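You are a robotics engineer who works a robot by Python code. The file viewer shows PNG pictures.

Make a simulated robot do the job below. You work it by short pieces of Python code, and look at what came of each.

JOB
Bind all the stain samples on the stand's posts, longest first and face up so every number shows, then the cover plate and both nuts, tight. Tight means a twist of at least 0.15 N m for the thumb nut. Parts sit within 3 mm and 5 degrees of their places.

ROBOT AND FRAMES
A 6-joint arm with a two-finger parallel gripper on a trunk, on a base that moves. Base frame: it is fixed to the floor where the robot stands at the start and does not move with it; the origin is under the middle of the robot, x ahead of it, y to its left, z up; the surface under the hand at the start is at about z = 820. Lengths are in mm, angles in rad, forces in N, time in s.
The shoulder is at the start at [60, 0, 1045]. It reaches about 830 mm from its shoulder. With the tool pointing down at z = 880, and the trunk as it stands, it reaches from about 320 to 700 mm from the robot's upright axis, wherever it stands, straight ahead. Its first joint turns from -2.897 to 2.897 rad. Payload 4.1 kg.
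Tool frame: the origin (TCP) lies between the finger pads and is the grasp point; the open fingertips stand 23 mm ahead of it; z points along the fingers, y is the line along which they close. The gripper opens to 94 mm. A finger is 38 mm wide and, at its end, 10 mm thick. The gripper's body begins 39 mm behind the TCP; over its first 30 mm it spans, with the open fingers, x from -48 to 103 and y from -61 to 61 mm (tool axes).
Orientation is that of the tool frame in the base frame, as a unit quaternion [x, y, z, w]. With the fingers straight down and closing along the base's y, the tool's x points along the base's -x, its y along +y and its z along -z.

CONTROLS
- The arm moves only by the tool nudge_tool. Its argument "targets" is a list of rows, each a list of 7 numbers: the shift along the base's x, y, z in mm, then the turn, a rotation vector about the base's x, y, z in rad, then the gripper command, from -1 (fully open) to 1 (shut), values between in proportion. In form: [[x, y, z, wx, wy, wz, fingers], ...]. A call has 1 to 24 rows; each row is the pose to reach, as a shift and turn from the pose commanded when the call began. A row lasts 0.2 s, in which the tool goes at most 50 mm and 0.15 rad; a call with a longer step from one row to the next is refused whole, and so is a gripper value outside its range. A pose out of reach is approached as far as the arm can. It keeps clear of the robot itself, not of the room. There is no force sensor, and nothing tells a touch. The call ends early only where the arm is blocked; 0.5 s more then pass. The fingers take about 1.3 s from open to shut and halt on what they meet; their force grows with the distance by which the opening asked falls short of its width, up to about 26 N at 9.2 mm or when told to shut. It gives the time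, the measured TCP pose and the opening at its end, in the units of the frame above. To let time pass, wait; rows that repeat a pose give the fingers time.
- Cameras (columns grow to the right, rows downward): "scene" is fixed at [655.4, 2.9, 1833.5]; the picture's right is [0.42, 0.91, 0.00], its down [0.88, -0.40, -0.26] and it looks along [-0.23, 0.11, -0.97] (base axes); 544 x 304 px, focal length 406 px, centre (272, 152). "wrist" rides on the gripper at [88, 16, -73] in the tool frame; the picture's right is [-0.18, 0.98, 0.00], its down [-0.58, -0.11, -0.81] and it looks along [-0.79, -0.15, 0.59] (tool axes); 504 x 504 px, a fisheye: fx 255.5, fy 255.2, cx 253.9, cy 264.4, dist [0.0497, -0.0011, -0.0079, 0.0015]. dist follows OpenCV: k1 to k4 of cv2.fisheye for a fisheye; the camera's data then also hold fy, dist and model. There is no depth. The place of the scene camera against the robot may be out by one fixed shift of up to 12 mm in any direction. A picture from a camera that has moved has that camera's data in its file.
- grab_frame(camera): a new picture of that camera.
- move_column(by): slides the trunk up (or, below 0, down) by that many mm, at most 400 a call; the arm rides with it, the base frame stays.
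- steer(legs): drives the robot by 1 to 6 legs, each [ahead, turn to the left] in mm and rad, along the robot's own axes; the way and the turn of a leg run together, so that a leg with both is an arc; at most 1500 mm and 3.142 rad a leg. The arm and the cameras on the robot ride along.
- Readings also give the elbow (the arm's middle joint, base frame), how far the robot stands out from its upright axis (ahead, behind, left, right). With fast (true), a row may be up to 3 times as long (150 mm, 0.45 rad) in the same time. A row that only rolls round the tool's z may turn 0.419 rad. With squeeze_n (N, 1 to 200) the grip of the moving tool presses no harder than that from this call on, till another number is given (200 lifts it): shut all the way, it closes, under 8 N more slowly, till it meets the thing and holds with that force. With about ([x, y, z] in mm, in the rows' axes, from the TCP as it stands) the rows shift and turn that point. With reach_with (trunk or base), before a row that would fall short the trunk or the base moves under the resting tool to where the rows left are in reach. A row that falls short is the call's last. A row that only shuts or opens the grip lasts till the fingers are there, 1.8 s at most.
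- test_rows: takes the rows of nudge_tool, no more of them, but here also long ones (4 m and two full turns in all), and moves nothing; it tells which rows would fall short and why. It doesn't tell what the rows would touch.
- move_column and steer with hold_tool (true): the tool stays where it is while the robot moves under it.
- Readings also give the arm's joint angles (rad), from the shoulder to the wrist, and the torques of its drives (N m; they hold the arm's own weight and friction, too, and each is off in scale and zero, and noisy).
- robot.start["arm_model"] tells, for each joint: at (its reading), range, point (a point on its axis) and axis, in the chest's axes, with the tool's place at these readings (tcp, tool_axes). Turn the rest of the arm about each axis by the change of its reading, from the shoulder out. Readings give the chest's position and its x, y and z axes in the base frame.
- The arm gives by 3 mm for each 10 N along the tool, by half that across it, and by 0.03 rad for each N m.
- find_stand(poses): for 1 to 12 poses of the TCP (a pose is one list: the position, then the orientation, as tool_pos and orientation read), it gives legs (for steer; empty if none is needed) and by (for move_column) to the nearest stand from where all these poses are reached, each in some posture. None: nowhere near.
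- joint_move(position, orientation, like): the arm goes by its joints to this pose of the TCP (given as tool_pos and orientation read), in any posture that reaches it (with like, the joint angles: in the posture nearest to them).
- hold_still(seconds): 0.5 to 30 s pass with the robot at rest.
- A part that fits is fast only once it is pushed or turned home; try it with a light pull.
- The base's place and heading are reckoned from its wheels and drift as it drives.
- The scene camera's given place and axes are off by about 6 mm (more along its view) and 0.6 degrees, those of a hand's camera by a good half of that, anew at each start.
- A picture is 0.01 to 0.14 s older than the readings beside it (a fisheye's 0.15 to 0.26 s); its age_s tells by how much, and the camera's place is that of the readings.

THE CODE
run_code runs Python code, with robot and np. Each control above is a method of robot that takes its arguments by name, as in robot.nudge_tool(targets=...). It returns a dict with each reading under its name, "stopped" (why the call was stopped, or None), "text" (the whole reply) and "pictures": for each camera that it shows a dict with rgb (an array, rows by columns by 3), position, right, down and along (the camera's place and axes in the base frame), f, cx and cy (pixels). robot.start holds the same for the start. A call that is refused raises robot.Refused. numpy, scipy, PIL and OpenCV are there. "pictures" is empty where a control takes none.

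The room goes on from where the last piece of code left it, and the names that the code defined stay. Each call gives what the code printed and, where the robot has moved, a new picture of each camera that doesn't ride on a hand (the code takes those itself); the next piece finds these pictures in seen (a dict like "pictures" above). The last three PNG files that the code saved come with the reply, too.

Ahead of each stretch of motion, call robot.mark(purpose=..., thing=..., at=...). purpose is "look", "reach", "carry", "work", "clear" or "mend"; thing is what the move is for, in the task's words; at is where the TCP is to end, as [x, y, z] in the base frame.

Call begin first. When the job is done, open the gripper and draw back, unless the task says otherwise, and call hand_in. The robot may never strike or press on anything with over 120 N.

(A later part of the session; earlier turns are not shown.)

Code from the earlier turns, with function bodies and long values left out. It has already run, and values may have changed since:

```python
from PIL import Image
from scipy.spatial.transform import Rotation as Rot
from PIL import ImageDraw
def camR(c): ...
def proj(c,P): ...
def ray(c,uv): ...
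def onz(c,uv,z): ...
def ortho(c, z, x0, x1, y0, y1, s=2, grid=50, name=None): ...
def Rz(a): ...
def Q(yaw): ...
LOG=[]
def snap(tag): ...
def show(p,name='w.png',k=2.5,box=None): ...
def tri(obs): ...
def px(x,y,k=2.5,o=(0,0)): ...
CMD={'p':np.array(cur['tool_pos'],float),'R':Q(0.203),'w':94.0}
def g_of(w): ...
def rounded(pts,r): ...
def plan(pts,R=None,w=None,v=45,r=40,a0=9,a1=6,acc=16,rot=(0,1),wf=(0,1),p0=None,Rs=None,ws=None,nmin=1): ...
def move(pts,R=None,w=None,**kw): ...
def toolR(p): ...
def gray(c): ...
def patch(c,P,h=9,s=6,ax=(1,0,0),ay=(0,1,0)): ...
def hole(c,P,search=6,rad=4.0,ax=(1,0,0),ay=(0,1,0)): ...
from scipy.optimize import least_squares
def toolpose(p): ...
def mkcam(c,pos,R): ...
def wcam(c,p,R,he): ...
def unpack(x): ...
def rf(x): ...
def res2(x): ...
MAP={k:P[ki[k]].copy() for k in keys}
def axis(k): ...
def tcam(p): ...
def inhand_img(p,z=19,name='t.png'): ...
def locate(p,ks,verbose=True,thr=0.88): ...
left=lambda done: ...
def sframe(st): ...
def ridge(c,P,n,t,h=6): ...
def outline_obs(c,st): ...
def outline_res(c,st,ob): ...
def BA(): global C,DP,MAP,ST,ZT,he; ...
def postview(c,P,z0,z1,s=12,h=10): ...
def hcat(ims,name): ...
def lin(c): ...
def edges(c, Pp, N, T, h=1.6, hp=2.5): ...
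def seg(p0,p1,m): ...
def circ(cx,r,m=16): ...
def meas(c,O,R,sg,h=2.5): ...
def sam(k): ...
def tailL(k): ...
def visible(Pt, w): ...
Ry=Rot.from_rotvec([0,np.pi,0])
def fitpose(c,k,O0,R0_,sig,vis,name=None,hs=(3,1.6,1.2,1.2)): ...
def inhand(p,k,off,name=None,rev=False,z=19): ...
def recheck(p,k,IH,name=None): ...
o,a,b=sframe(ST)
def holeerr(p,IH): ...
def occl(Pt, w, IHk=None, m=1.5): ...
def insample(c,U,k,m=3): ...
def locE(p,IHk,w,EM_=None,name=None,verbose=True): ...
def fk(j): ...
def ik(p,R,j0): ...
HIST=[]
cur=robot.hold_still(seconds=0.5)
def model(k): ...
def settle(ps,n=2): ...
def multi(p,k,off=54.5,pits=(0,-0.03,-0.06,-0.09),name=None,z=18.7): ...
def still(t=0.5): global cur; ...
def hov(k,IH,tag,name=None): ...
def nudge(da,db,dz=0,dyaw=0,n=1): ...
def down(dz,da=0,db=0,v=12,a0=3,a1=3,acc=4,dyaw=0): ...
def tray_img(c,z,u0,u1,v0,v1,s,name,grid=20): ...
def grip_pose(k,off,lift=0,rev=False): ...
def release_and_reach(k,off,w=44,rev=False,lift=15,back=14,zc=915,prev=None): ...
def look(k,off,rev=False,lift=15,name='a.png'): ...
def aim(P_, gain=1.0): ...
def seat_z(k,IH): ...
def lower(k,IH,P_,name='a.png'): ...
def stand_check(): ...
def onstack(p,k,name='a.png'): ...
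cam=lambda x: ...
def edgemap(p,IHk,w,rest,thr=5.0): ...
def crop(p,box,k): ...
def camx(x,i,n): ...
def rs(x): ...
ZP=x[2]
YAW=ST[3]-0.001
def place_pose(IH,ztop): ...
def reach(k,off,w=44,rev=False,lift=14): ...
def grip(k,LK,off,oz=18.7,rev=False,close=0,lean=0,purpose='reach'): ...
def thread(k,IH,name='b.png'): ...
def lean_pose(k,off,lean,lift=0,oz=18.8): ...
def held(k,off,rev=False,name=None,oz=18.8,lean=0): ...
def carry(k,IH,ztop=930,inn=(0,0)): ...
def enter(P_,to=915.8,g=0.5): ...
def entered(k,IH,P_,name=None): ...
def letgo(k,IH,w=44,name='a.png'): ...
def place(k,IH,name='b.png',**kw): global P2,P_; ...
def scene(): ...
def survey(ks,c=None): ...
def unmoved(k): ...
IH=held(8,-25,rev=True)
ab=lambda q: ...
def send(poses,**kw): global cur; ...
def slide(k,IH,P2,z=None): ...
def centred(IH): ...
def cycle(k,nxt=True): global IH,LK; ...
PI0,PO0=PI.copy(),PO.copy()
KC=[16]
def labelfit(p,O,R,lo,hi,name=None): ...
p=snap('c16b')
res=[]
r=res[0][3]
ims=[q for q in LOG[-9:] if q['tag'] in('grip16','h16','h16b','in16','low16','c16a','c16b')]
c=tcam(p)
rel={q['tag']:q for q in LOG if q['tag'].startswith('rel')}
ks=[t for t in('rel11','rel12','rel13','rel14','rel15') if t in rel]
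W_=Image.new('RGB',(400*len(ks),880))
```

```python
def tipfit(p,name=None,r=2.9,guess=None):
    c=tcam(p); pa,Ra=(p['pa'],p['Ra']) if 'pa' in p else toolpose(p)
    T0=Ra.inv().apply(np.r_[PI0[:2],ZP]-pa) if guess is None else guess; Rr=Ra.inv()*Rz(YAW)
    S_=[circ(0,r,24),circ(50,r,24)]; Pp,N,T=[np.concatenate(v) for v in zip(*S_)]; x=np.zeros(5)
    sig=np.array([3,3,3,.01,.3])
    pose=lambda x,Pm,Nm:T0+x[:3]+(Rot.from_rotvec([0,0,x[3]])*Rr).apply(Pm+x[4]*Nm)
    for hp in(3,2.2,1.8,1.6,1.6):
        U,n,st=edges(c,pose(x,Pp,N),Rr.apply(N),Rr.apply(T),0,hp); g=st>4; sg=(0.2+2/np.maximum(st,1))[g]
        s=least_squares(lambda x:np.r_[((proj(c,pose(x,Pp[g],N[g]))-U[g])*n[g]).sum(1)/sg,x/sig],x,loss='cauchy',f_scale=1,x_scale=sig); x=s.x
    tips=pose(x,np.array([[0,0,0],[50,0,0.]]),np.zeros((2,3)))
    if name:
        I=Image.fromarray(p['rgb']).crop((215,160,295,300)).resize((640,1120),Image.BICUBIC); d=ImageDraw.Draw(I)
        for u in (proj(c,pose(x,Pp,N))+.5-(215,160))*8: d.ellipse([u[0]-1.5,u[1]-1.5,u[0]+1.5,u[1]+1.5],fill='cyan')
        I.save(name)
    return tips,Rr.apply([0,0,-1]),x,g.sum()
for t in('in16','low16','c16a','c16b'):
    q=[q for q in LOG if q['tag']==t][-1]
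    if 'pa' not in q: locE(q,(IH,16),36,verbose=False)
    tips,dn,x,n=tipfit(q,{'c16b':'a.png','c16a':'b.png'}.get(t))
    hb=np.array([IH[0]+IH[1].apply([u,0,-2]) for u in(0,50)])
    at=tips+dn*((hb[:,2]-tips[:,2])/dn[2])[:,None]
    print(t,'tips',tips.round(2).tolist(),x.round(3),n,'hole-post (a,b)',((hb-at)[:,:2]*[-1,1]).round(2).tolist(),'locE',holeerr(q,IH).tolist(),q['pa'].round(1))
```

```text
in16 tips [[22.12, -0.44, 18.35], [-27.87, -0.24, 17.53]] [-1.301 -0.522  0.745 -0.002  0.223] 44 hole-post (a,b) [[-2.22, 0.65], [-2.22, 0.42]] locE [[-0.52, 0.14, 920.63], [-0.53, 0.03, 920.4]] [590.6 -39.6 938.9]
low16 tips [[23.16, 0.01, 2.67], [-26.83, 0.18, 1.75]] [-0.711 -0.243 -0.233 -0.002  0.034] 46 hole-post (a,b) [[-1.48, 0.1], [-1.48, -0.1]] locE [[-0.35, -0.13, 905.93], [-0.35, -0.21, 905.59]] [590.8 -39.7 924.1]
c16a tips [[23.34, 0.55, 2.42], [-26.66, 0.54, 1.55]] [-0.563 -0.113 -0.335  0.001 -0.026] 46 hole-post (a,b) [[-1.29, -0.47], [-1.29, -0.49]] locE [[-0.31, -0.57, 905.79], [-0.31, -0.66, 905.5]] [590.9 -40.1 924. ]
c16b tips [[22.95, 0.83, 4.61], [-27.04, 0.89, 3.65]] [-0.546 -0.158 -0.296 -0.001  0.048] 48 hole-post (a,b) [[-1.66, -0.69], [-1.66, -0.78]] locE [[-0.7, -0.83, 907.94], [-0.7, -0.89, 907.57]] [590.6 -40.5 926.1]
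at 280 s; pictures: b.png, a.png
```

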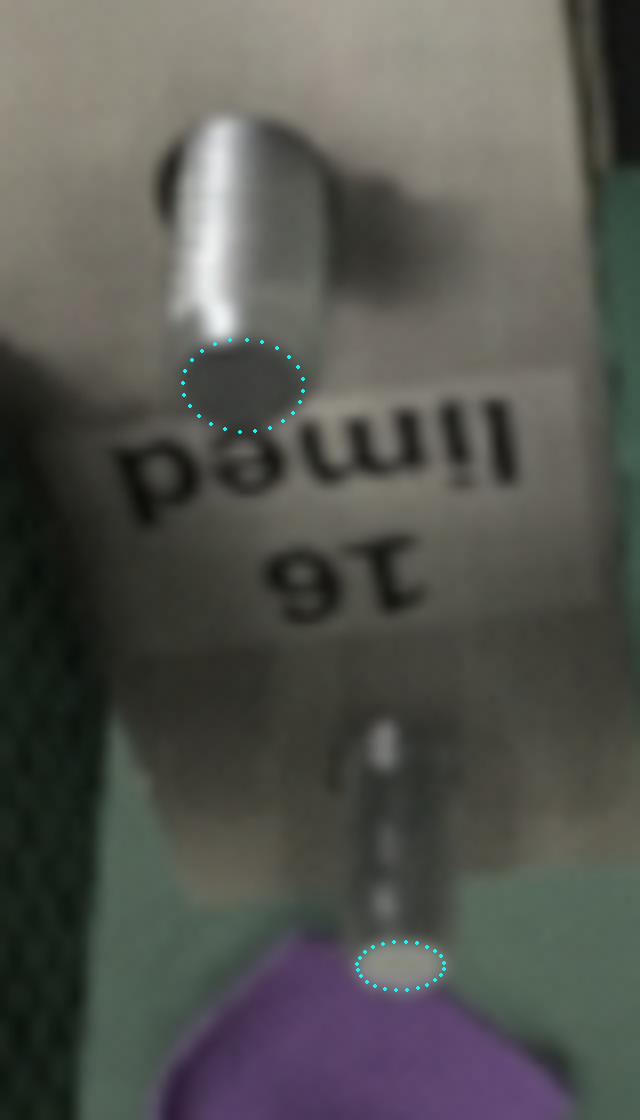

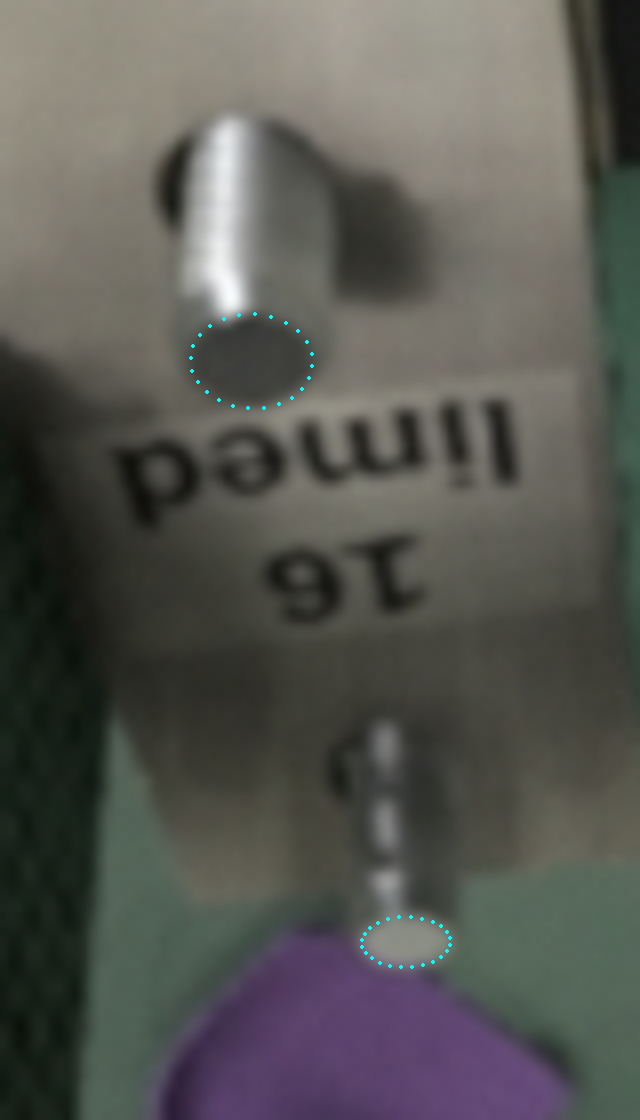

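```python
print(MAP[(16,0)],MAP[(16,1)],MAP[(15,0)])
def depth_by_edges(q,k,zlo,zhi,guess=None,name=None):
    tips,dn,x,n=tipfit(q,guess=guess); c=tcam(q)
    ax=(tips[1]-tips[0])/50; up=-dn; Rr=Rot.from_matrix(np.stack([ax,np.cross(up,ax),up],1))
    L=tailL(k); out=[]
    for nm,sg_ in(('end',seg((64,-15),(64,-8),6)),('end2',seg((64,8),(64,15),6)),('lab1',seg((14.7,7),(14.7,13),6)),('lab2',seg((35.5,7),(35.5,13),6)),('tag',seg((-L+7.7,7.5),(-L+7.7,15.5),6))):
        Pp,N,T=sg_; best=None
        for d in np.arange(zlo,zhi,0.25):
            Pw=tips[0]+dn*d+Rr.apply(Pp); U,n_,st=edges(c,Pw,Rr.apply(N),Rr.apply(T),0,2.2); e=np.abs(((proj(c,Pw)-U)*n_).sum(1)); sc=(st*np.exp(-e**2/0.5)).sum()
            if best is None or sc>best[0]: best=(sc,d)
        out.append((nm,round(ZP-best[1],2),round(best[0])))
    print(q['tag'],tips[0].round(2),out)
for t,k,lo,hi in(('rel15',15,19,31),('rel14',14,24,35),('c16a',16,11,22),('c16b',16,9,20)):
    q=[q for q in LOG if q['tag']==t][-1]
    if 'pa' not in q: locE(q,None,44,verbose=False)
    depth_by_edges(q,k,lo,hi)
```

```text
[281.65148078 436.72263147 837.90907593] [330.51699252 447.26697184 837.89654426] [338.06568472 226.01694491 837.92277965]
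rel15 [23.68 -0.35 -6.6 ] [('end', np.float64(892.68), 69), ('end2', np.float64(892.68), 91), ('lab1', np.float64(902.18), 181), ('lab2', np.float64(892.68), 109), ('tag', np.float64(890.93), 342)]
rel14 [ 22.82  -0.77 -11.25] [('end', np.float64(888.43), 184), ('end2', np.float64(888.43), 160), ('lab1', np.float64(888.68), 228), ('lab2', np.float64(888.43), 170), ('tag', np.float64(886.93), 144)]
c16a [23.34  0.55  2.42] [('end', np.float64(909.68), 54), ('end2', np.float64(899.93), 36), ('lab1', np.float64(907.68), 187), ('lab2', np.float64(904.68), 51), ('tag', np.float64(903.93), 371)]
c16b [22.95  0.83  4.61] [('end', np.float64(910.43), 79), ('end2', np.float64(906.18), 35), ('lab1', np.float64(909.43), 188), ('lab2', np.float64(906.68), 59), ('tag', np.float64(905.43), 326)]
at 280 s; pictures: none, as the robot has not moved
```

```python
model_old=model
def model(k):
    Pp,N,T=model_old(k); keep=~(np.abs(Pp[:,0]+tailL(k))<0.01) if k==16 else np.ones(len(Pp),bool)
    return Pp[keep],N[keep],T[keep]
for t in('grip16','h16'):
    q=[q for q in LOG if q['tag']==t][-1]
    for O0 in(IH[0],np.array([23,.2,19.8]),np.array([25.2,.2,17.6])):
        r=fitpose(tcam(q),16,O0,IH[1],np.array([3,.3,3,.004,.02,.002]),lambda P:visible(P,36),{'grip16':'a.png','h16':'b.png'}[t],hs=(1.5,1.2,1.2))
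        print(t,r[0].round(2),(r[1]*Ry.inv()).as_rotvec().round(4),r[2],round(r[3],2),r[4].round(3))
print([(q['tag'],q['e'][:,:2].mean(0).round(2).tolist()) for q in HIST if q['tag'].startswith('in')])
for q in HIST:
    if q['tag'].startswith('in') and int(q['tag'][2:4].strip('b'))>=8:
        print(q['tag'],tipfit(q)[0][0].round(2), q['Ra'].inv().apply(np.r_[PI0[:2],ZP]-q['pa']).round(2))
```

```text
grip16 [23.51  0.22 18.79] [ 0.001  -0.0031 -0.004 ] 74 0.21 [0.14  0.055 0.197 0.004 0.002 0.001]
grip16 [23.5   0.22 18.8 ] [ 0.0012 -0.0032 -0.0041] 75 0.21 [0.141 0.055 0.197 0.004 0.002 0.001]
grip16 [23.51  0.22 18.79] [ 0.0009 -0.0031 -0.0041] 74 0.21 [0.14  0.055 0.196 0.004 0.002 0.001]
h16 [23.75  0.4  18.35] [-0.0018 -0.0002 -0.0032] 74 0.37 [0.163 0.065 0.222 0.005 0.003 0.002]
h16 [23.74  0.4  18.37] [-0.0017 -0.0003 -0.0034] 74 0.38 [0.162 0.065 0.221 0.005 0.003 0.002]
h16 [23.76  0.4  18.35] [-0.002  -0.0002 -0.003 ] 74 0.36 [0.165 0.066 0.223 0.005 0.003 0.002]
[('in1', [-1.18, 1.45]), ('in1b', [-1.54, 1.08]), ('in1c', [-0.07, -0.92]), ('in1d', [0.86, 0.38]), ('in2', [-0.36, -0.28]), ('in3', [-0.11, 0.7]), ('in5', [-0.25, 0.29]), ('in6', [0.97, -0.72]), ('in7', [0.45, 0.22]), ('in9', [-0.64, 0.55]), ('in10', [0.07, -0.8]), ('in11', [0.46, -0.7]), ('in12', [0.42, -0.28]), ('in13', [0.39, -0.19]), ('in14', [0.61, -0.75]), ('in15', [0.31, 0.15]), ('in16', [-0.52, 0.08])]
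Traceback (most recent call last):
  File "code94", line 13, in <module>
    if q['tag'].startswith('in') and int(q['tag'][2:4].strip('b'))>=8:
                                     ~~~^^^^^^^^^^^^^^^^^^^^^^^^^^
ValueError: invalid literal for int() with base 10: '1c'
at 280 s; pictures: a.png, b.png
```

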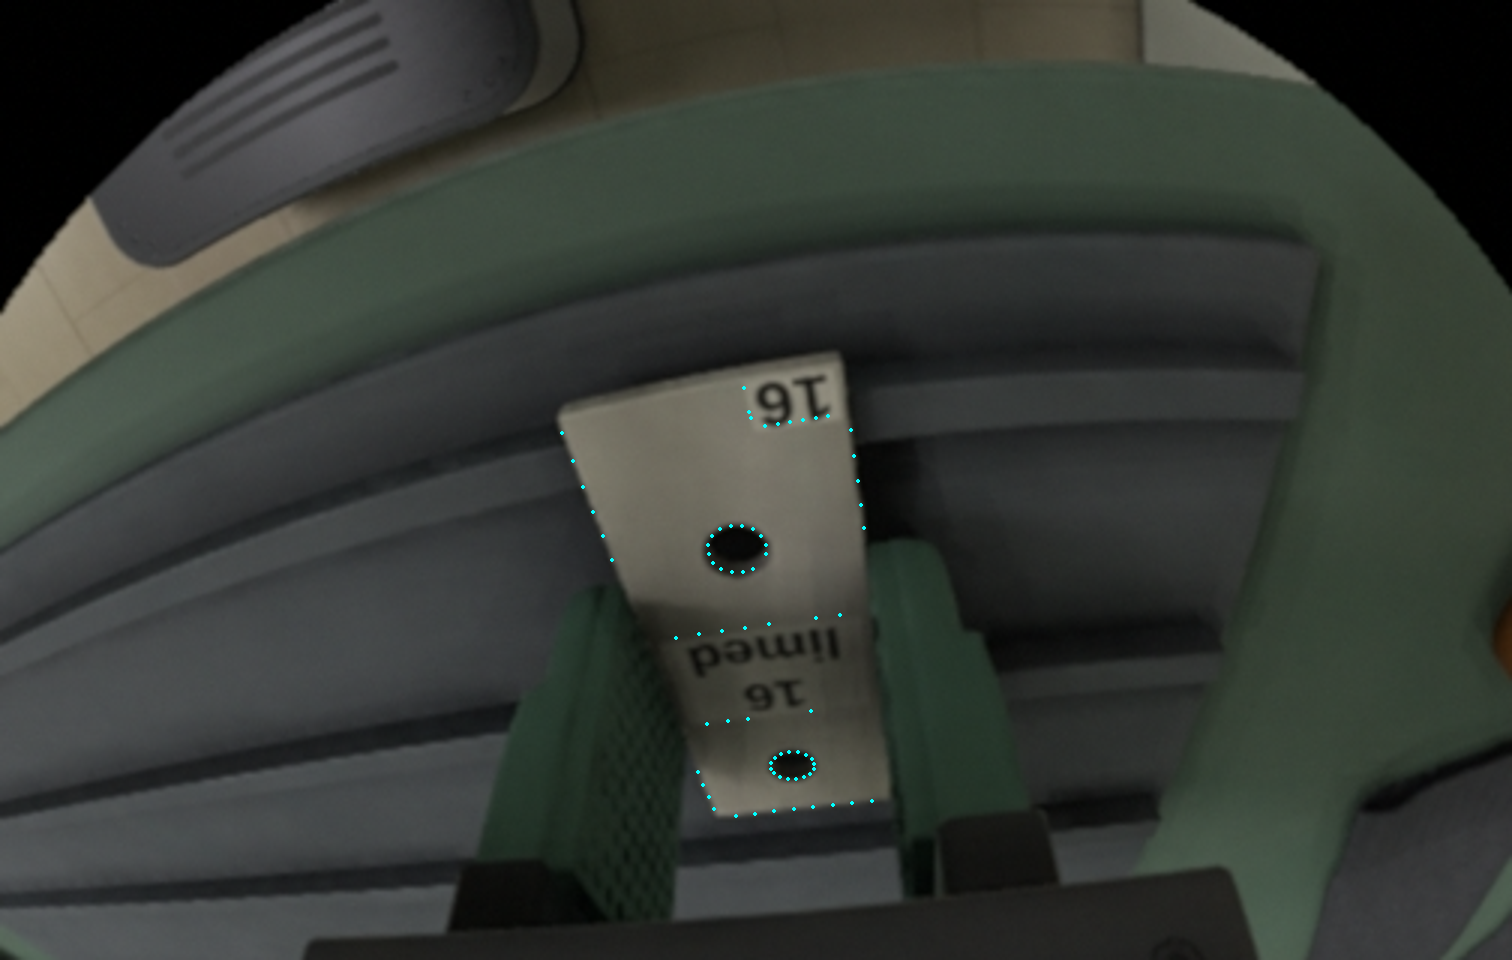

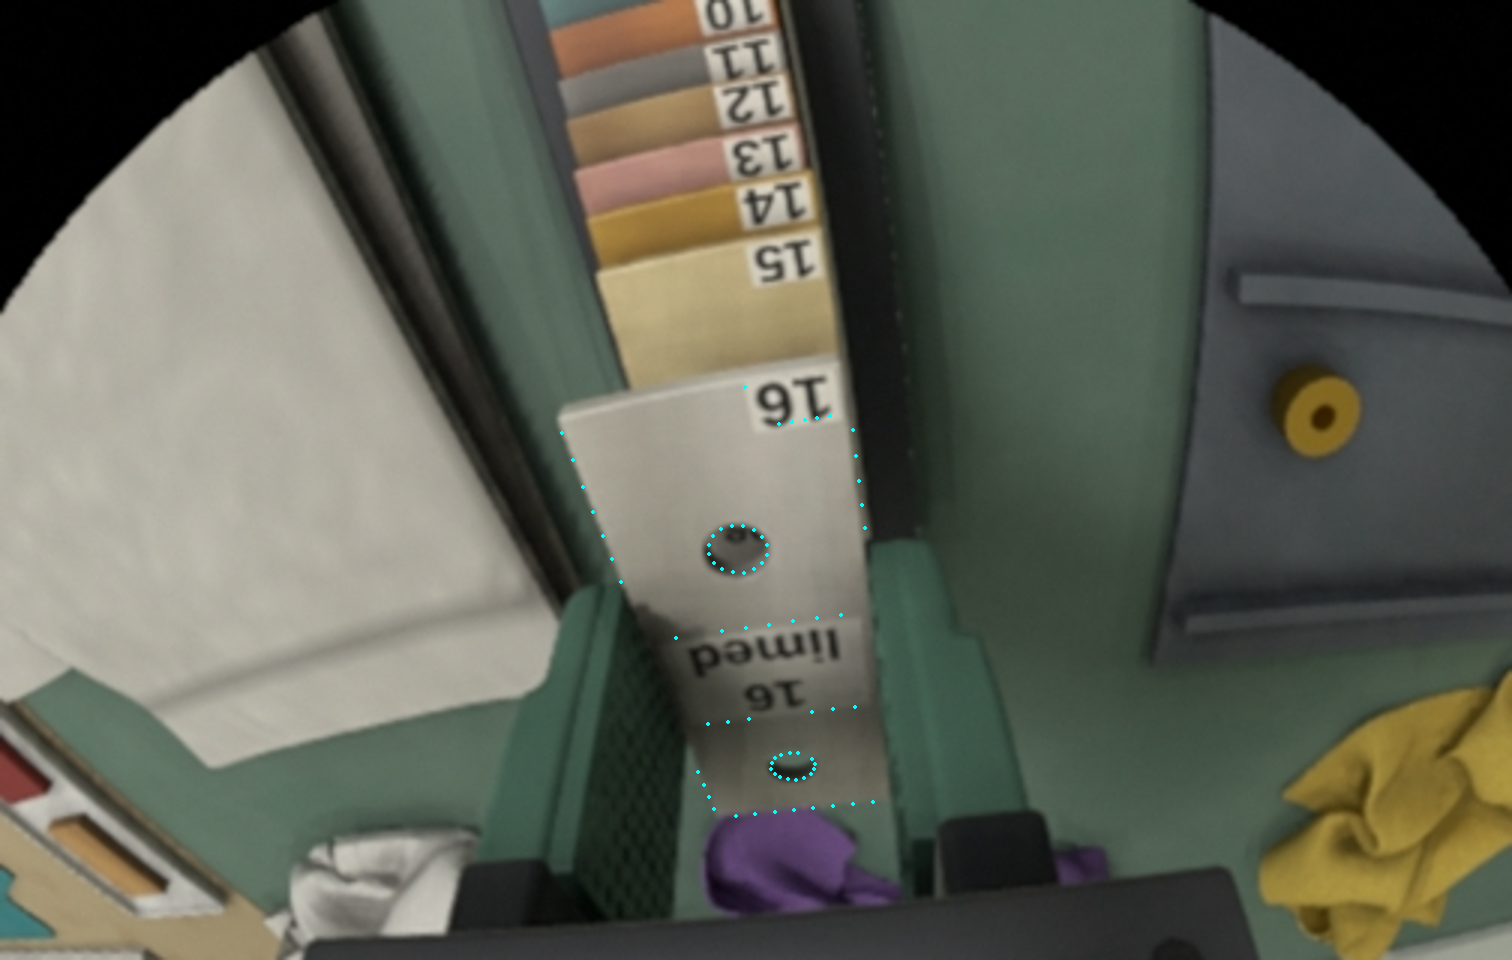

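```python
IH=(np.array([23.5,0.22,18.8]),Rot.from_rotvec([0,-0.003,0])*Ry)
def where(tag,k=16):
    still(); q=snap(tag); locE(q,(IH,k),36,verbose=False); tips,dn,x,n=tipfit(q)
    hb=np.array([IH[0]+IH[1].apply([u,0,-2]) for u in(0,50)]); at=tips+dn*((hb[:,2]-tips[:,2])/dn[2])[:,None]
    print(tag,'hole-post',((hb-at)[:,:2]*[-1,1]).round(2).tolist(),'locE',holeerr(q,IH).tolist(),'act-cmd',(q['pa']-CMD['p']).round(2),cur['joint torques']); return q
p0=CMD['p'].copy(); p0[2]=0
pts=[(0,.5,926),(0,.65,924.6),(.2,.65,923.9),(.45,.65,923.5),(.7,.65,923.2),(.95,.65,922.9),(1.2,.65,922.6),(1.45,.65,922.3),(1.2,.65,921.8),(0.8,.65,921.3)]
robot.mark(purpose='mend',thing='stain sample 16',at=(p0+0.8*a+.65*b+[0,0,921.3]).tolist())
send([(p0+da*a+db*b+[0,0,z],CMD['R'],0) for da,db,z in pts])
q=where('c16c'); show(q,'b.png',8,(205,150,300,300))
```

```text
t 282.2 rows 10 cmd [590.2 -38.5 921.3] err [-0.2 -0.6  1.3] [-0.004  0.003 -0.002] w 35.2 stopped None
c16c hole-post [[-1.07, 0.54], [-1.08, 0.36]] locE [[0.39, 0.28, 903.21], [0.38, 0.2, 902.23]] act-cmd [ 0.52 -0.81  0.18] [-1.47, -16.22, 0.37, -8.42, 0.22, -0.32, 0.08]
at 283 s; pictures: scene, b.png
```

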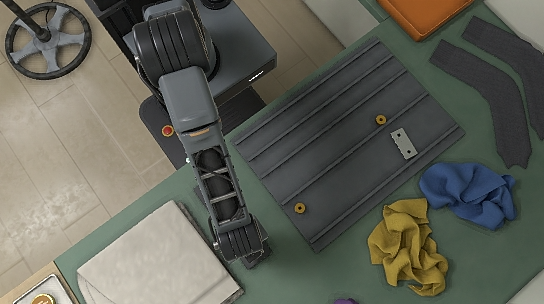

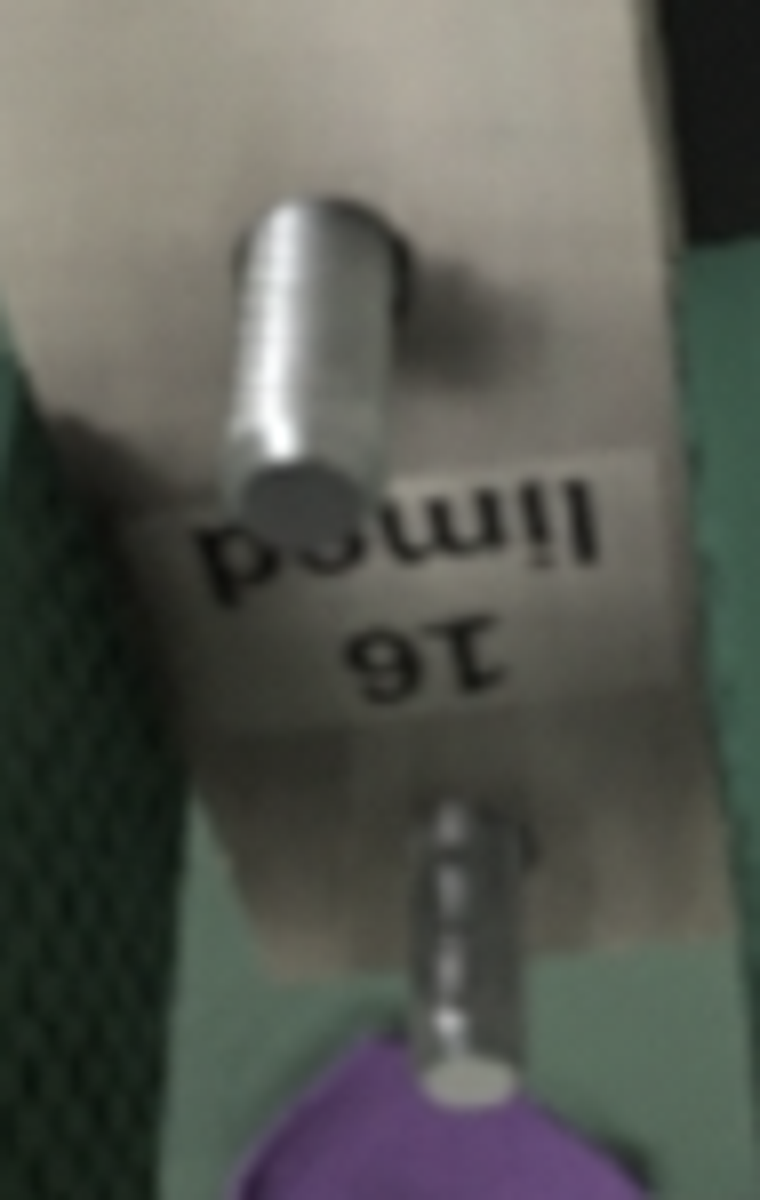

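```python
p0=CMD['p'].copy(); tg=p0-0.5*a-0.3*b; tg[2]=918.3
robot.mark(purpose='carry',thing='stain sample 16',at=tg.tolist())
send([(p0+(tg-p0)*f,CMD['R'],0) for f in(.4,.8,1)])
print(cur['joint torques'])
robot.mark(purpose='clear',thing='stain sample 16',at=tg.tolist())
send([(tg,CMD['R'],44)]); still(); q=snap('rel16'); locE(q,None,44)
depth_by_edges(q,16,19,30)
show(q,'a.png',3,(0,0,504,340)); show(q,'b.png',8,(205,140,300,305))
print(survey([17,'nA','nB']))
```

```text
t 283.6 rows 3 cmd [589.8 -38.9 918.3] err [-0.2 -1.   0.7] [-0.002  0.003 -0.002] w 35.2 stopped None
[-0.35, -15.7, 0.23, -7.85, 0.12, -0.48, 0.0]
t 284.4 rows 1 cmd [589.8 -38.9 918.3] err [-0.1 -1.2  0.6] [ 0.006  0.002 -0.   ] w 44.0 stopped None
locE 2677 med 0.50 px d [ 0.8996 -0.1875 -0.2986 -0.0044  0.006   0.0005] act-cmd [ 0.97 -1.21 -0.21] [ 0.0008  0.0074 -0.0011]
rel16 [23.11  0.49 -3.56] [('end', np.float64(896.43), 112), ('end2', np.float64(896.68), 54), ('lab1', np.float64(899.68), 221), ('lab2', np.float64(896.68), 89), ('tag', np.float64(895.18), 282)]
{17: [([0.2, -0.0], 0.96), ([0.1, 0.1], 0.98)], 'nA': [([0.1, 0.1], 0.97)], 'nB': [([-0.0, -0.1], 0.98)]}
at 285 s; pictures: scene, a.png, b.png
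```

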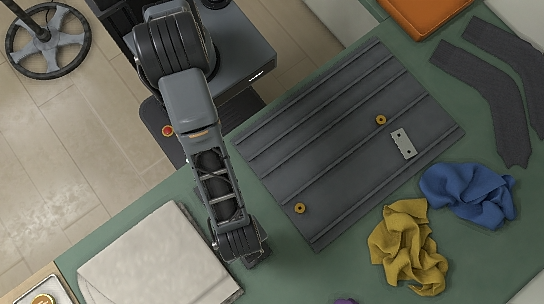

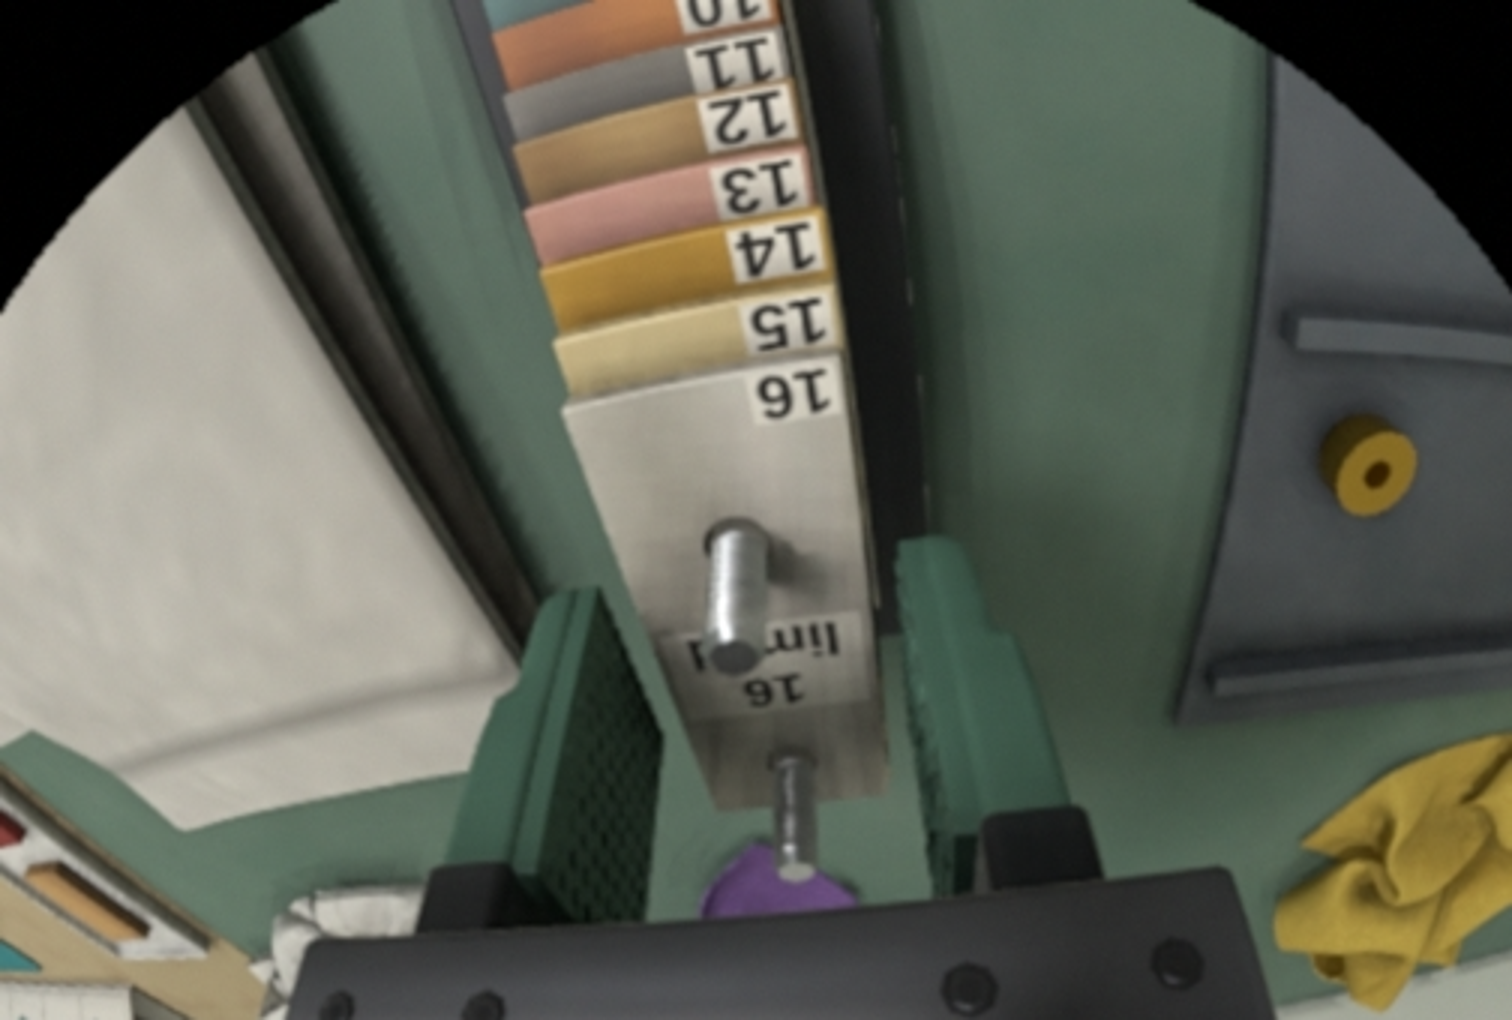

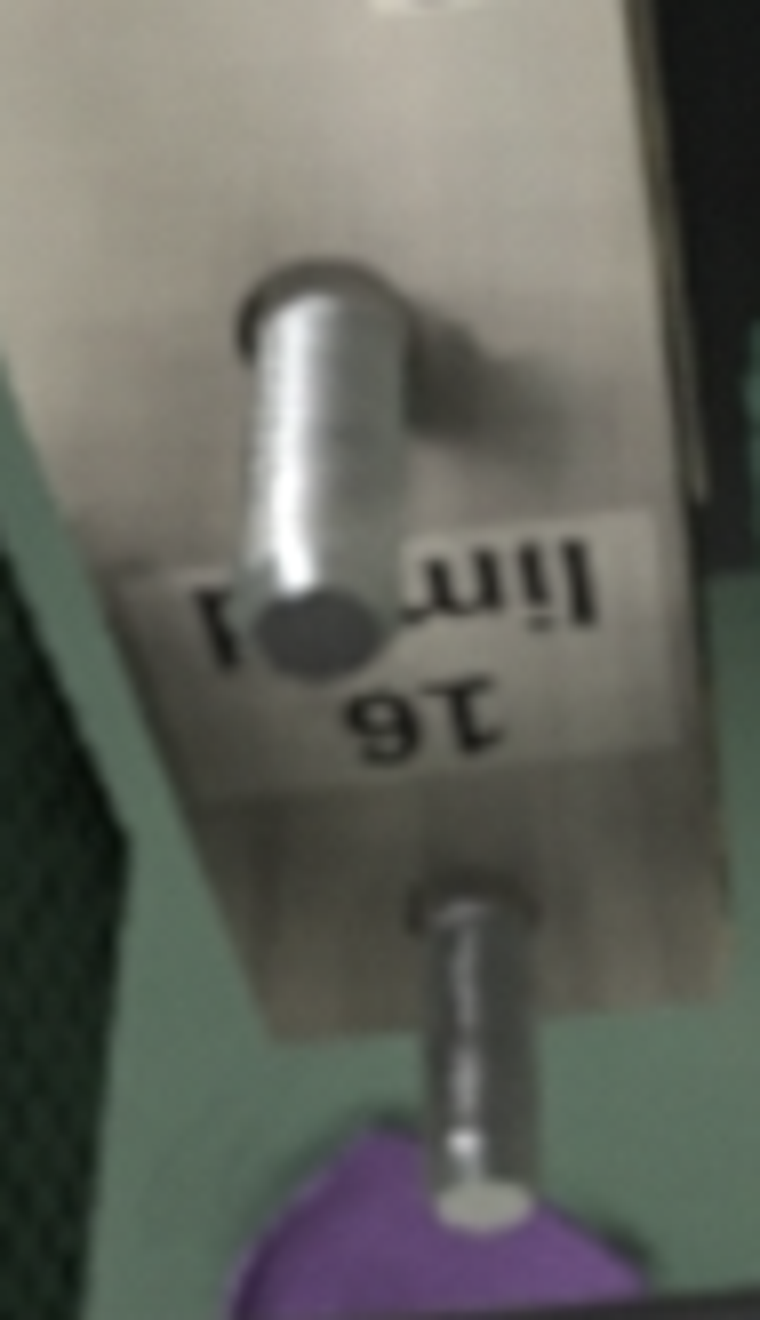

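```python
KC[0]=17
print(MAP[(17,0)],MAP[(17,1)],tailL(17))
reach(17,-25); LK=look(17,-25)
show(LOG[-1],'b.png',7,(180,110,320,280))
```

```text
[509.76643967 429.04996197 829.93431435] [559.75713084 430.1677749  829.851174  ] 14
t 288.5 rows 16 cmd [534.  429.3 862.7] err [ 1.  -0.  -0.9] [ 0.    -0.004  0.006] w 44.0 stopped None
seen 17 [24.35  1.41 31.07] [-0.0013  0.0008  0.0021] n 84 res 0.17 expected [25.   0.7 31.6] [0.002  0.0057 0.0056]
at 289 s; pictures: scene, a.png, b.png
```

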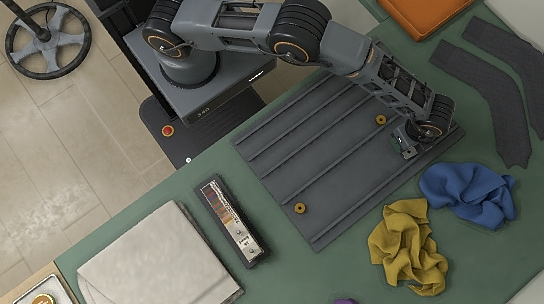

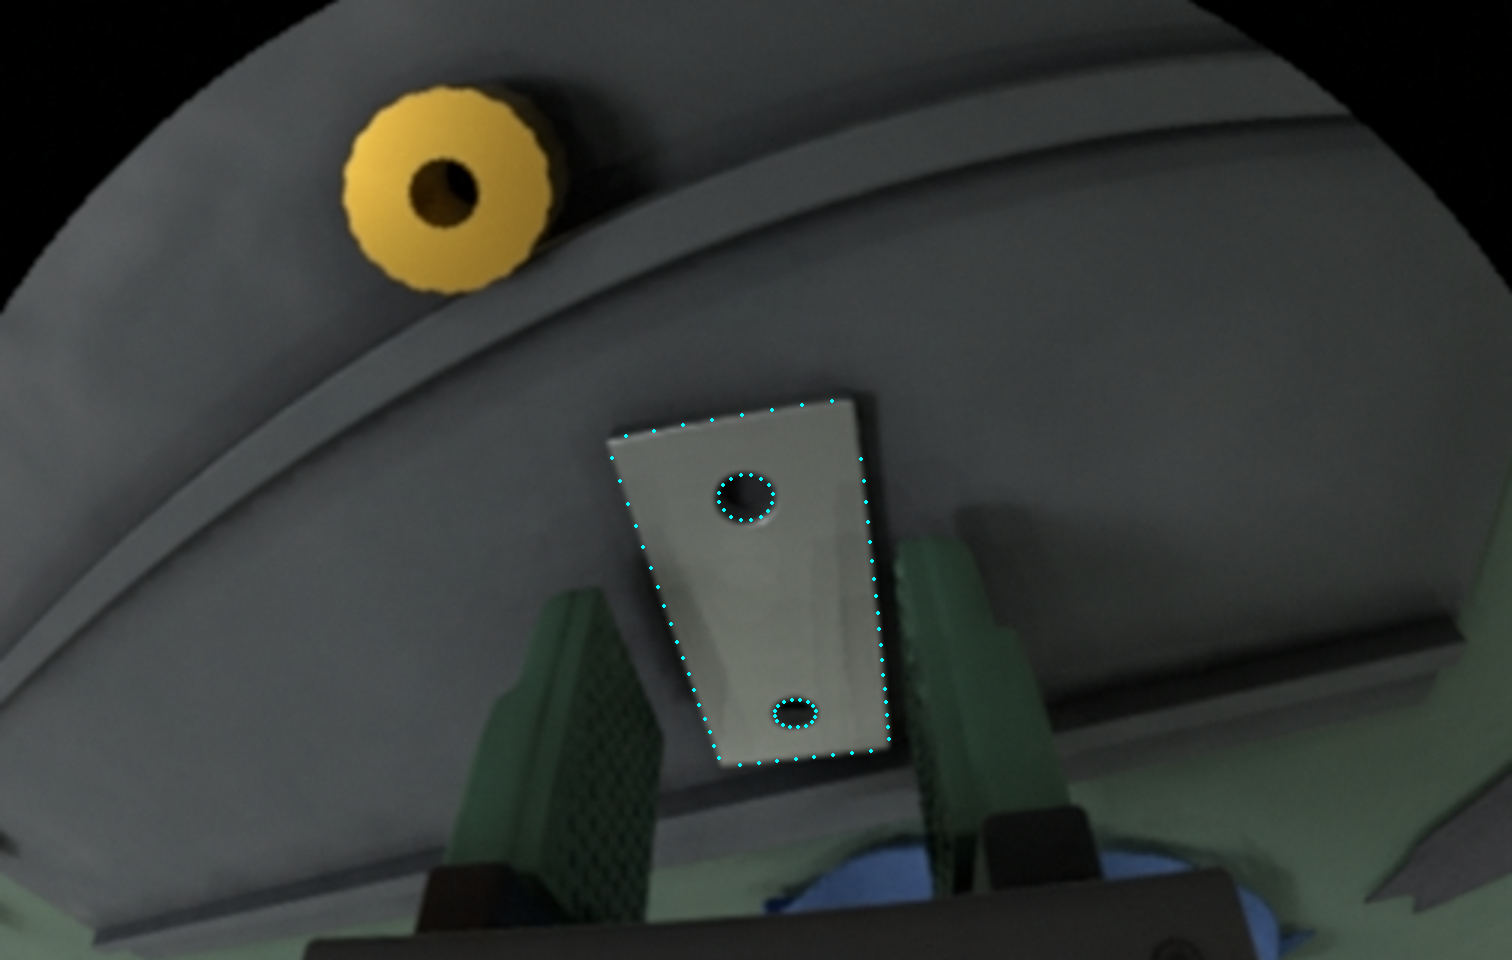

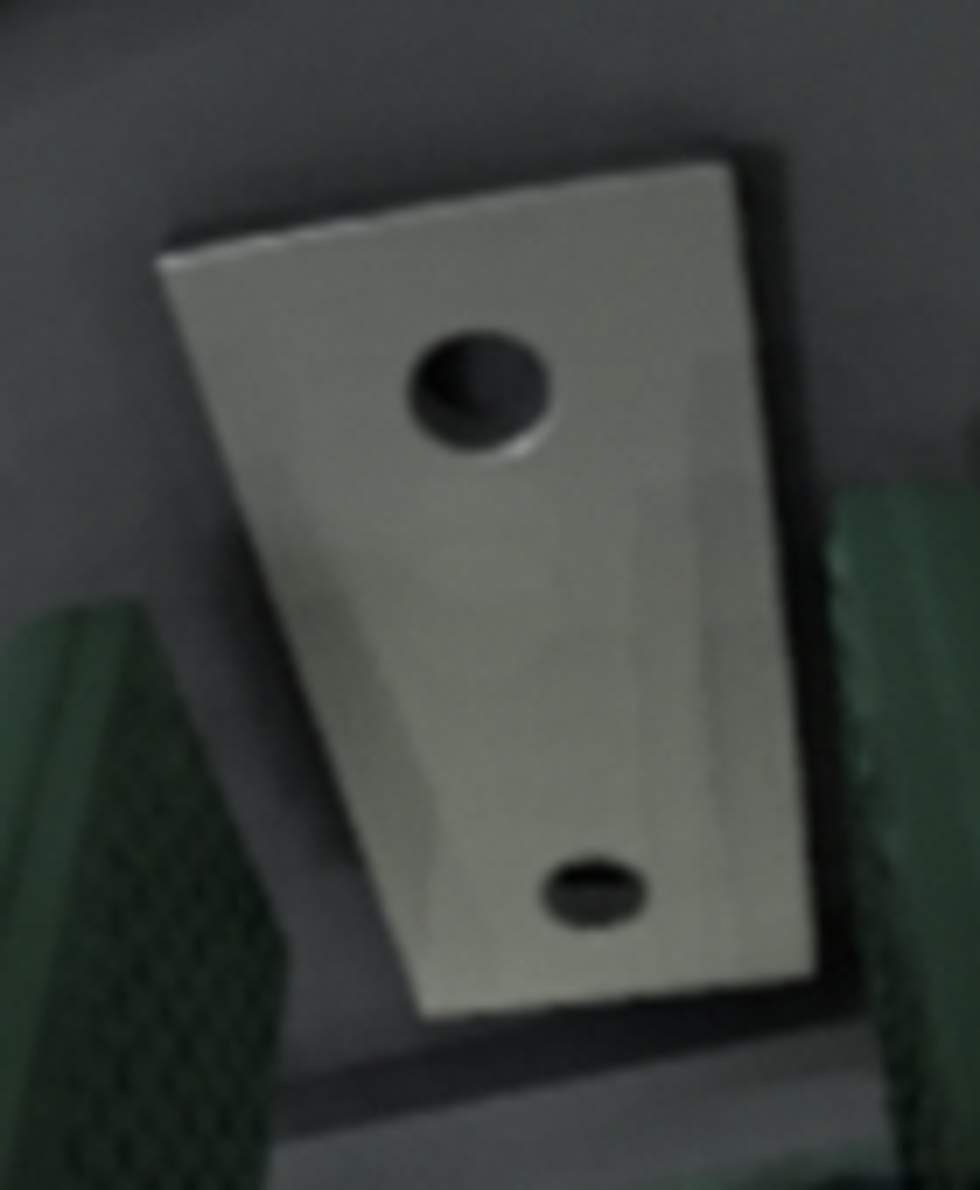

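```python
grip(17,LK,-25,oz=19.2); print(cur['joint torques'])
still()
IHr=held(17,-25,name='a.png',oz=19.2)
show(LOG[-1],'b.png',7,(180,120,320,290))
```

```text
t 291.1 rows 4 cmd [534.7 430.5 850.1] err [-0.6 -0.9 -0.6] [ 0.002 -0.007 -0.   ] w 35.0 stopped None
[-1.01, -20.34, 0.36, -7.97, 0.11, 0.02, 0.07]
held 17 [24.54  0.1  19.33] [-0.0021 -0.0018 -0.0033] n 57 res 0.19
at 292 s; pictures: scene, a.png, b.png
```

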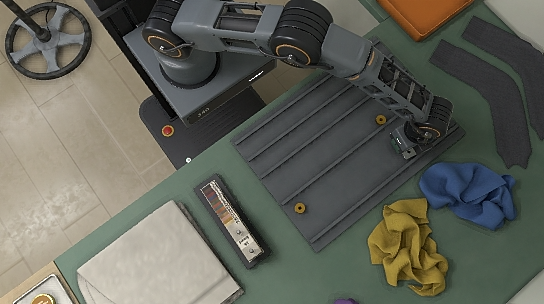

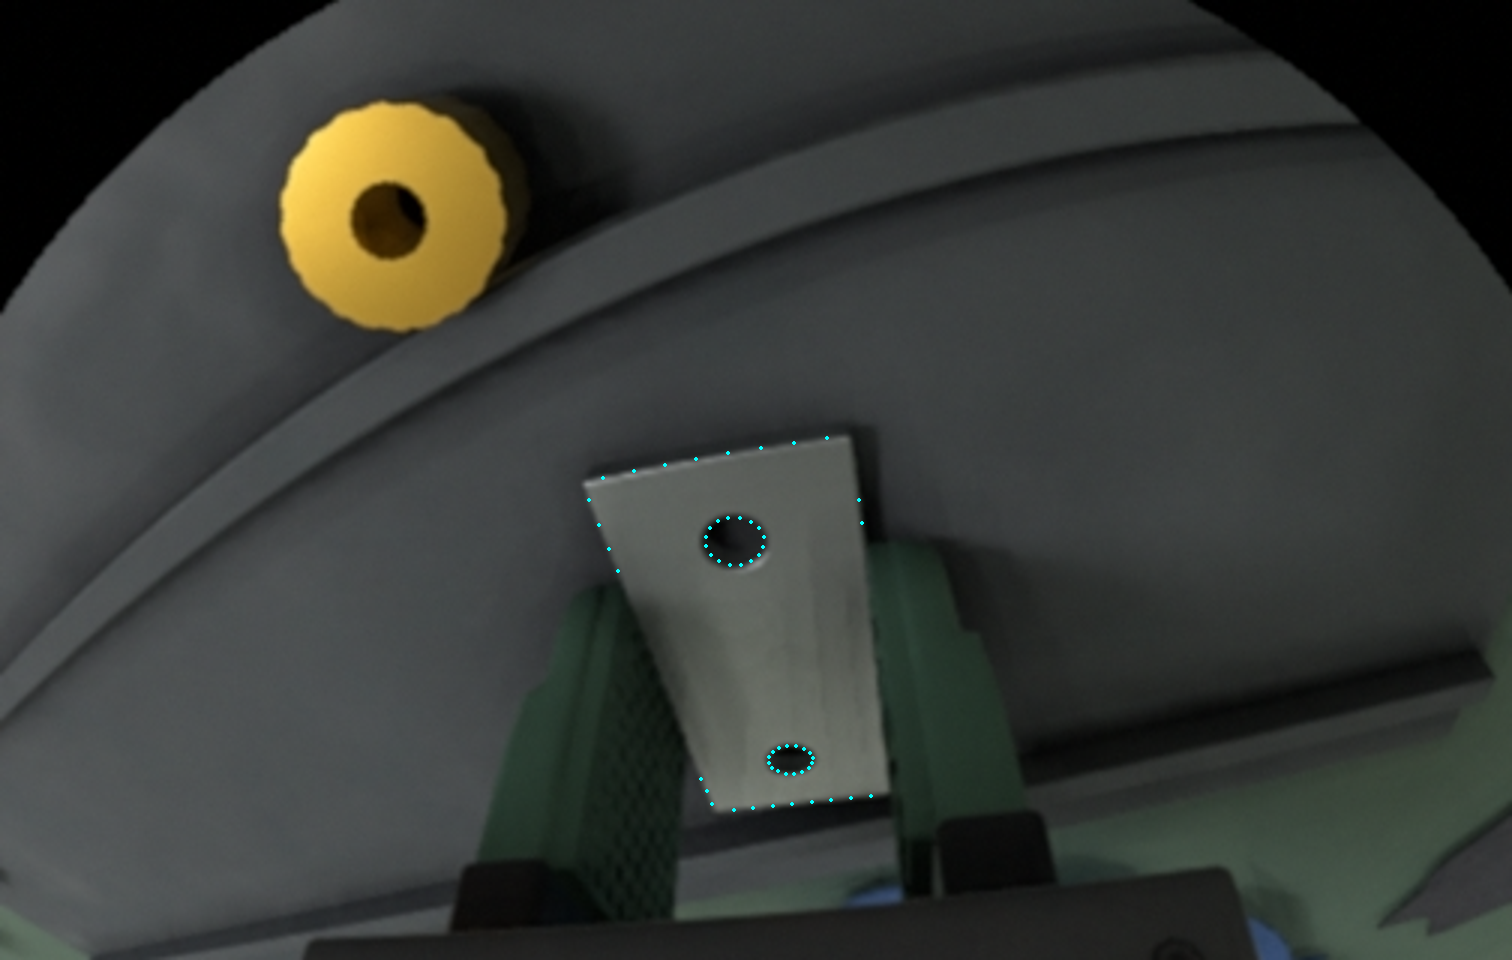

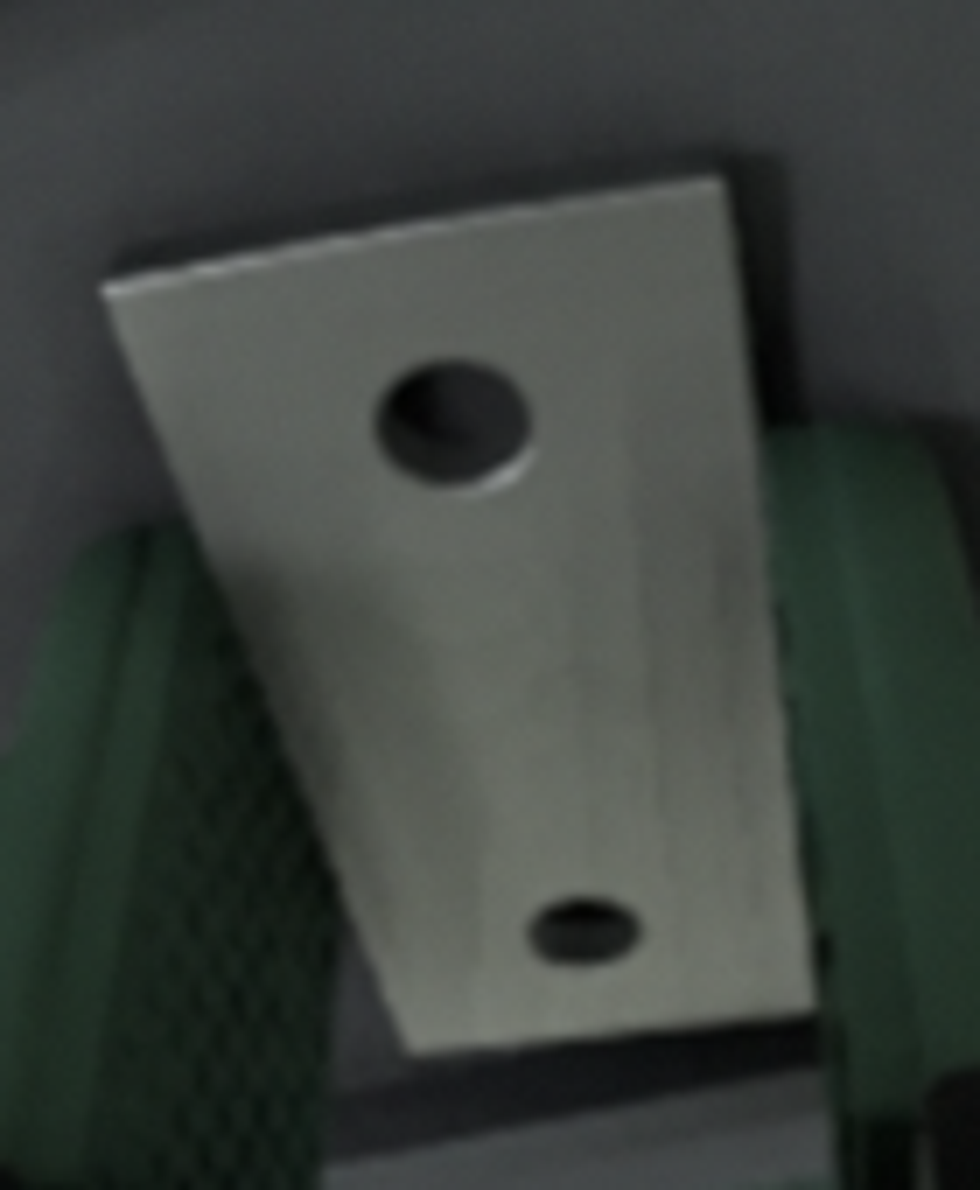

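```python
IH=centred(IHr); carry(17,IH); P_=hov(17,IH,'h17',name='a.png'); print(aim(P_)-CMD['p'])
r=fitpose(tcam(P_),17,IH[0],IH[1],np.array([2,.3,1.5,.004,.02,.002]),lambda P:visible(P,36),None,hs=(1.5,1.2,1.2)); print(r[0].round(2),(r[1]*Ry.inv()).as_rotvec().round(4),r[2:4])
show(P_,'b.png',7,(180,120,320,290))
```

```text
t 295.8 rows 20 cmd [590.1 -38.7 950.1] err [-0.2 -0.5  0.4] [-0.002 -0.007  0.002] w 35.0 stopped None
locE 3724 med 0.11 px d [ 1.4506 -0.1712 -1.2325 -0.0001  0.0019 -0.0004] act-cmd [ 1.63 -0.61 -0.47] [-0.0005 -0.0037 -0.0004]
holes [[0.86, 0.14, 930.23], [0.86, 0.07, 930.45]] j [0.319, 0.527, 0.0, 1.669, -0.002, 0.941, -0.297] tq [-0.57, -16.05, 0.06, -7.53, 0.05, 0.05, 0.1]
[-0.0916755   0.03193455  0.3346594 ]
[24.55  0.42 18.7 ] [-0.0006  0.0092  0.0016] (55, np.float64(0.27542120210948323))
at 296 s; pictures: scene, a.png, b.png
```

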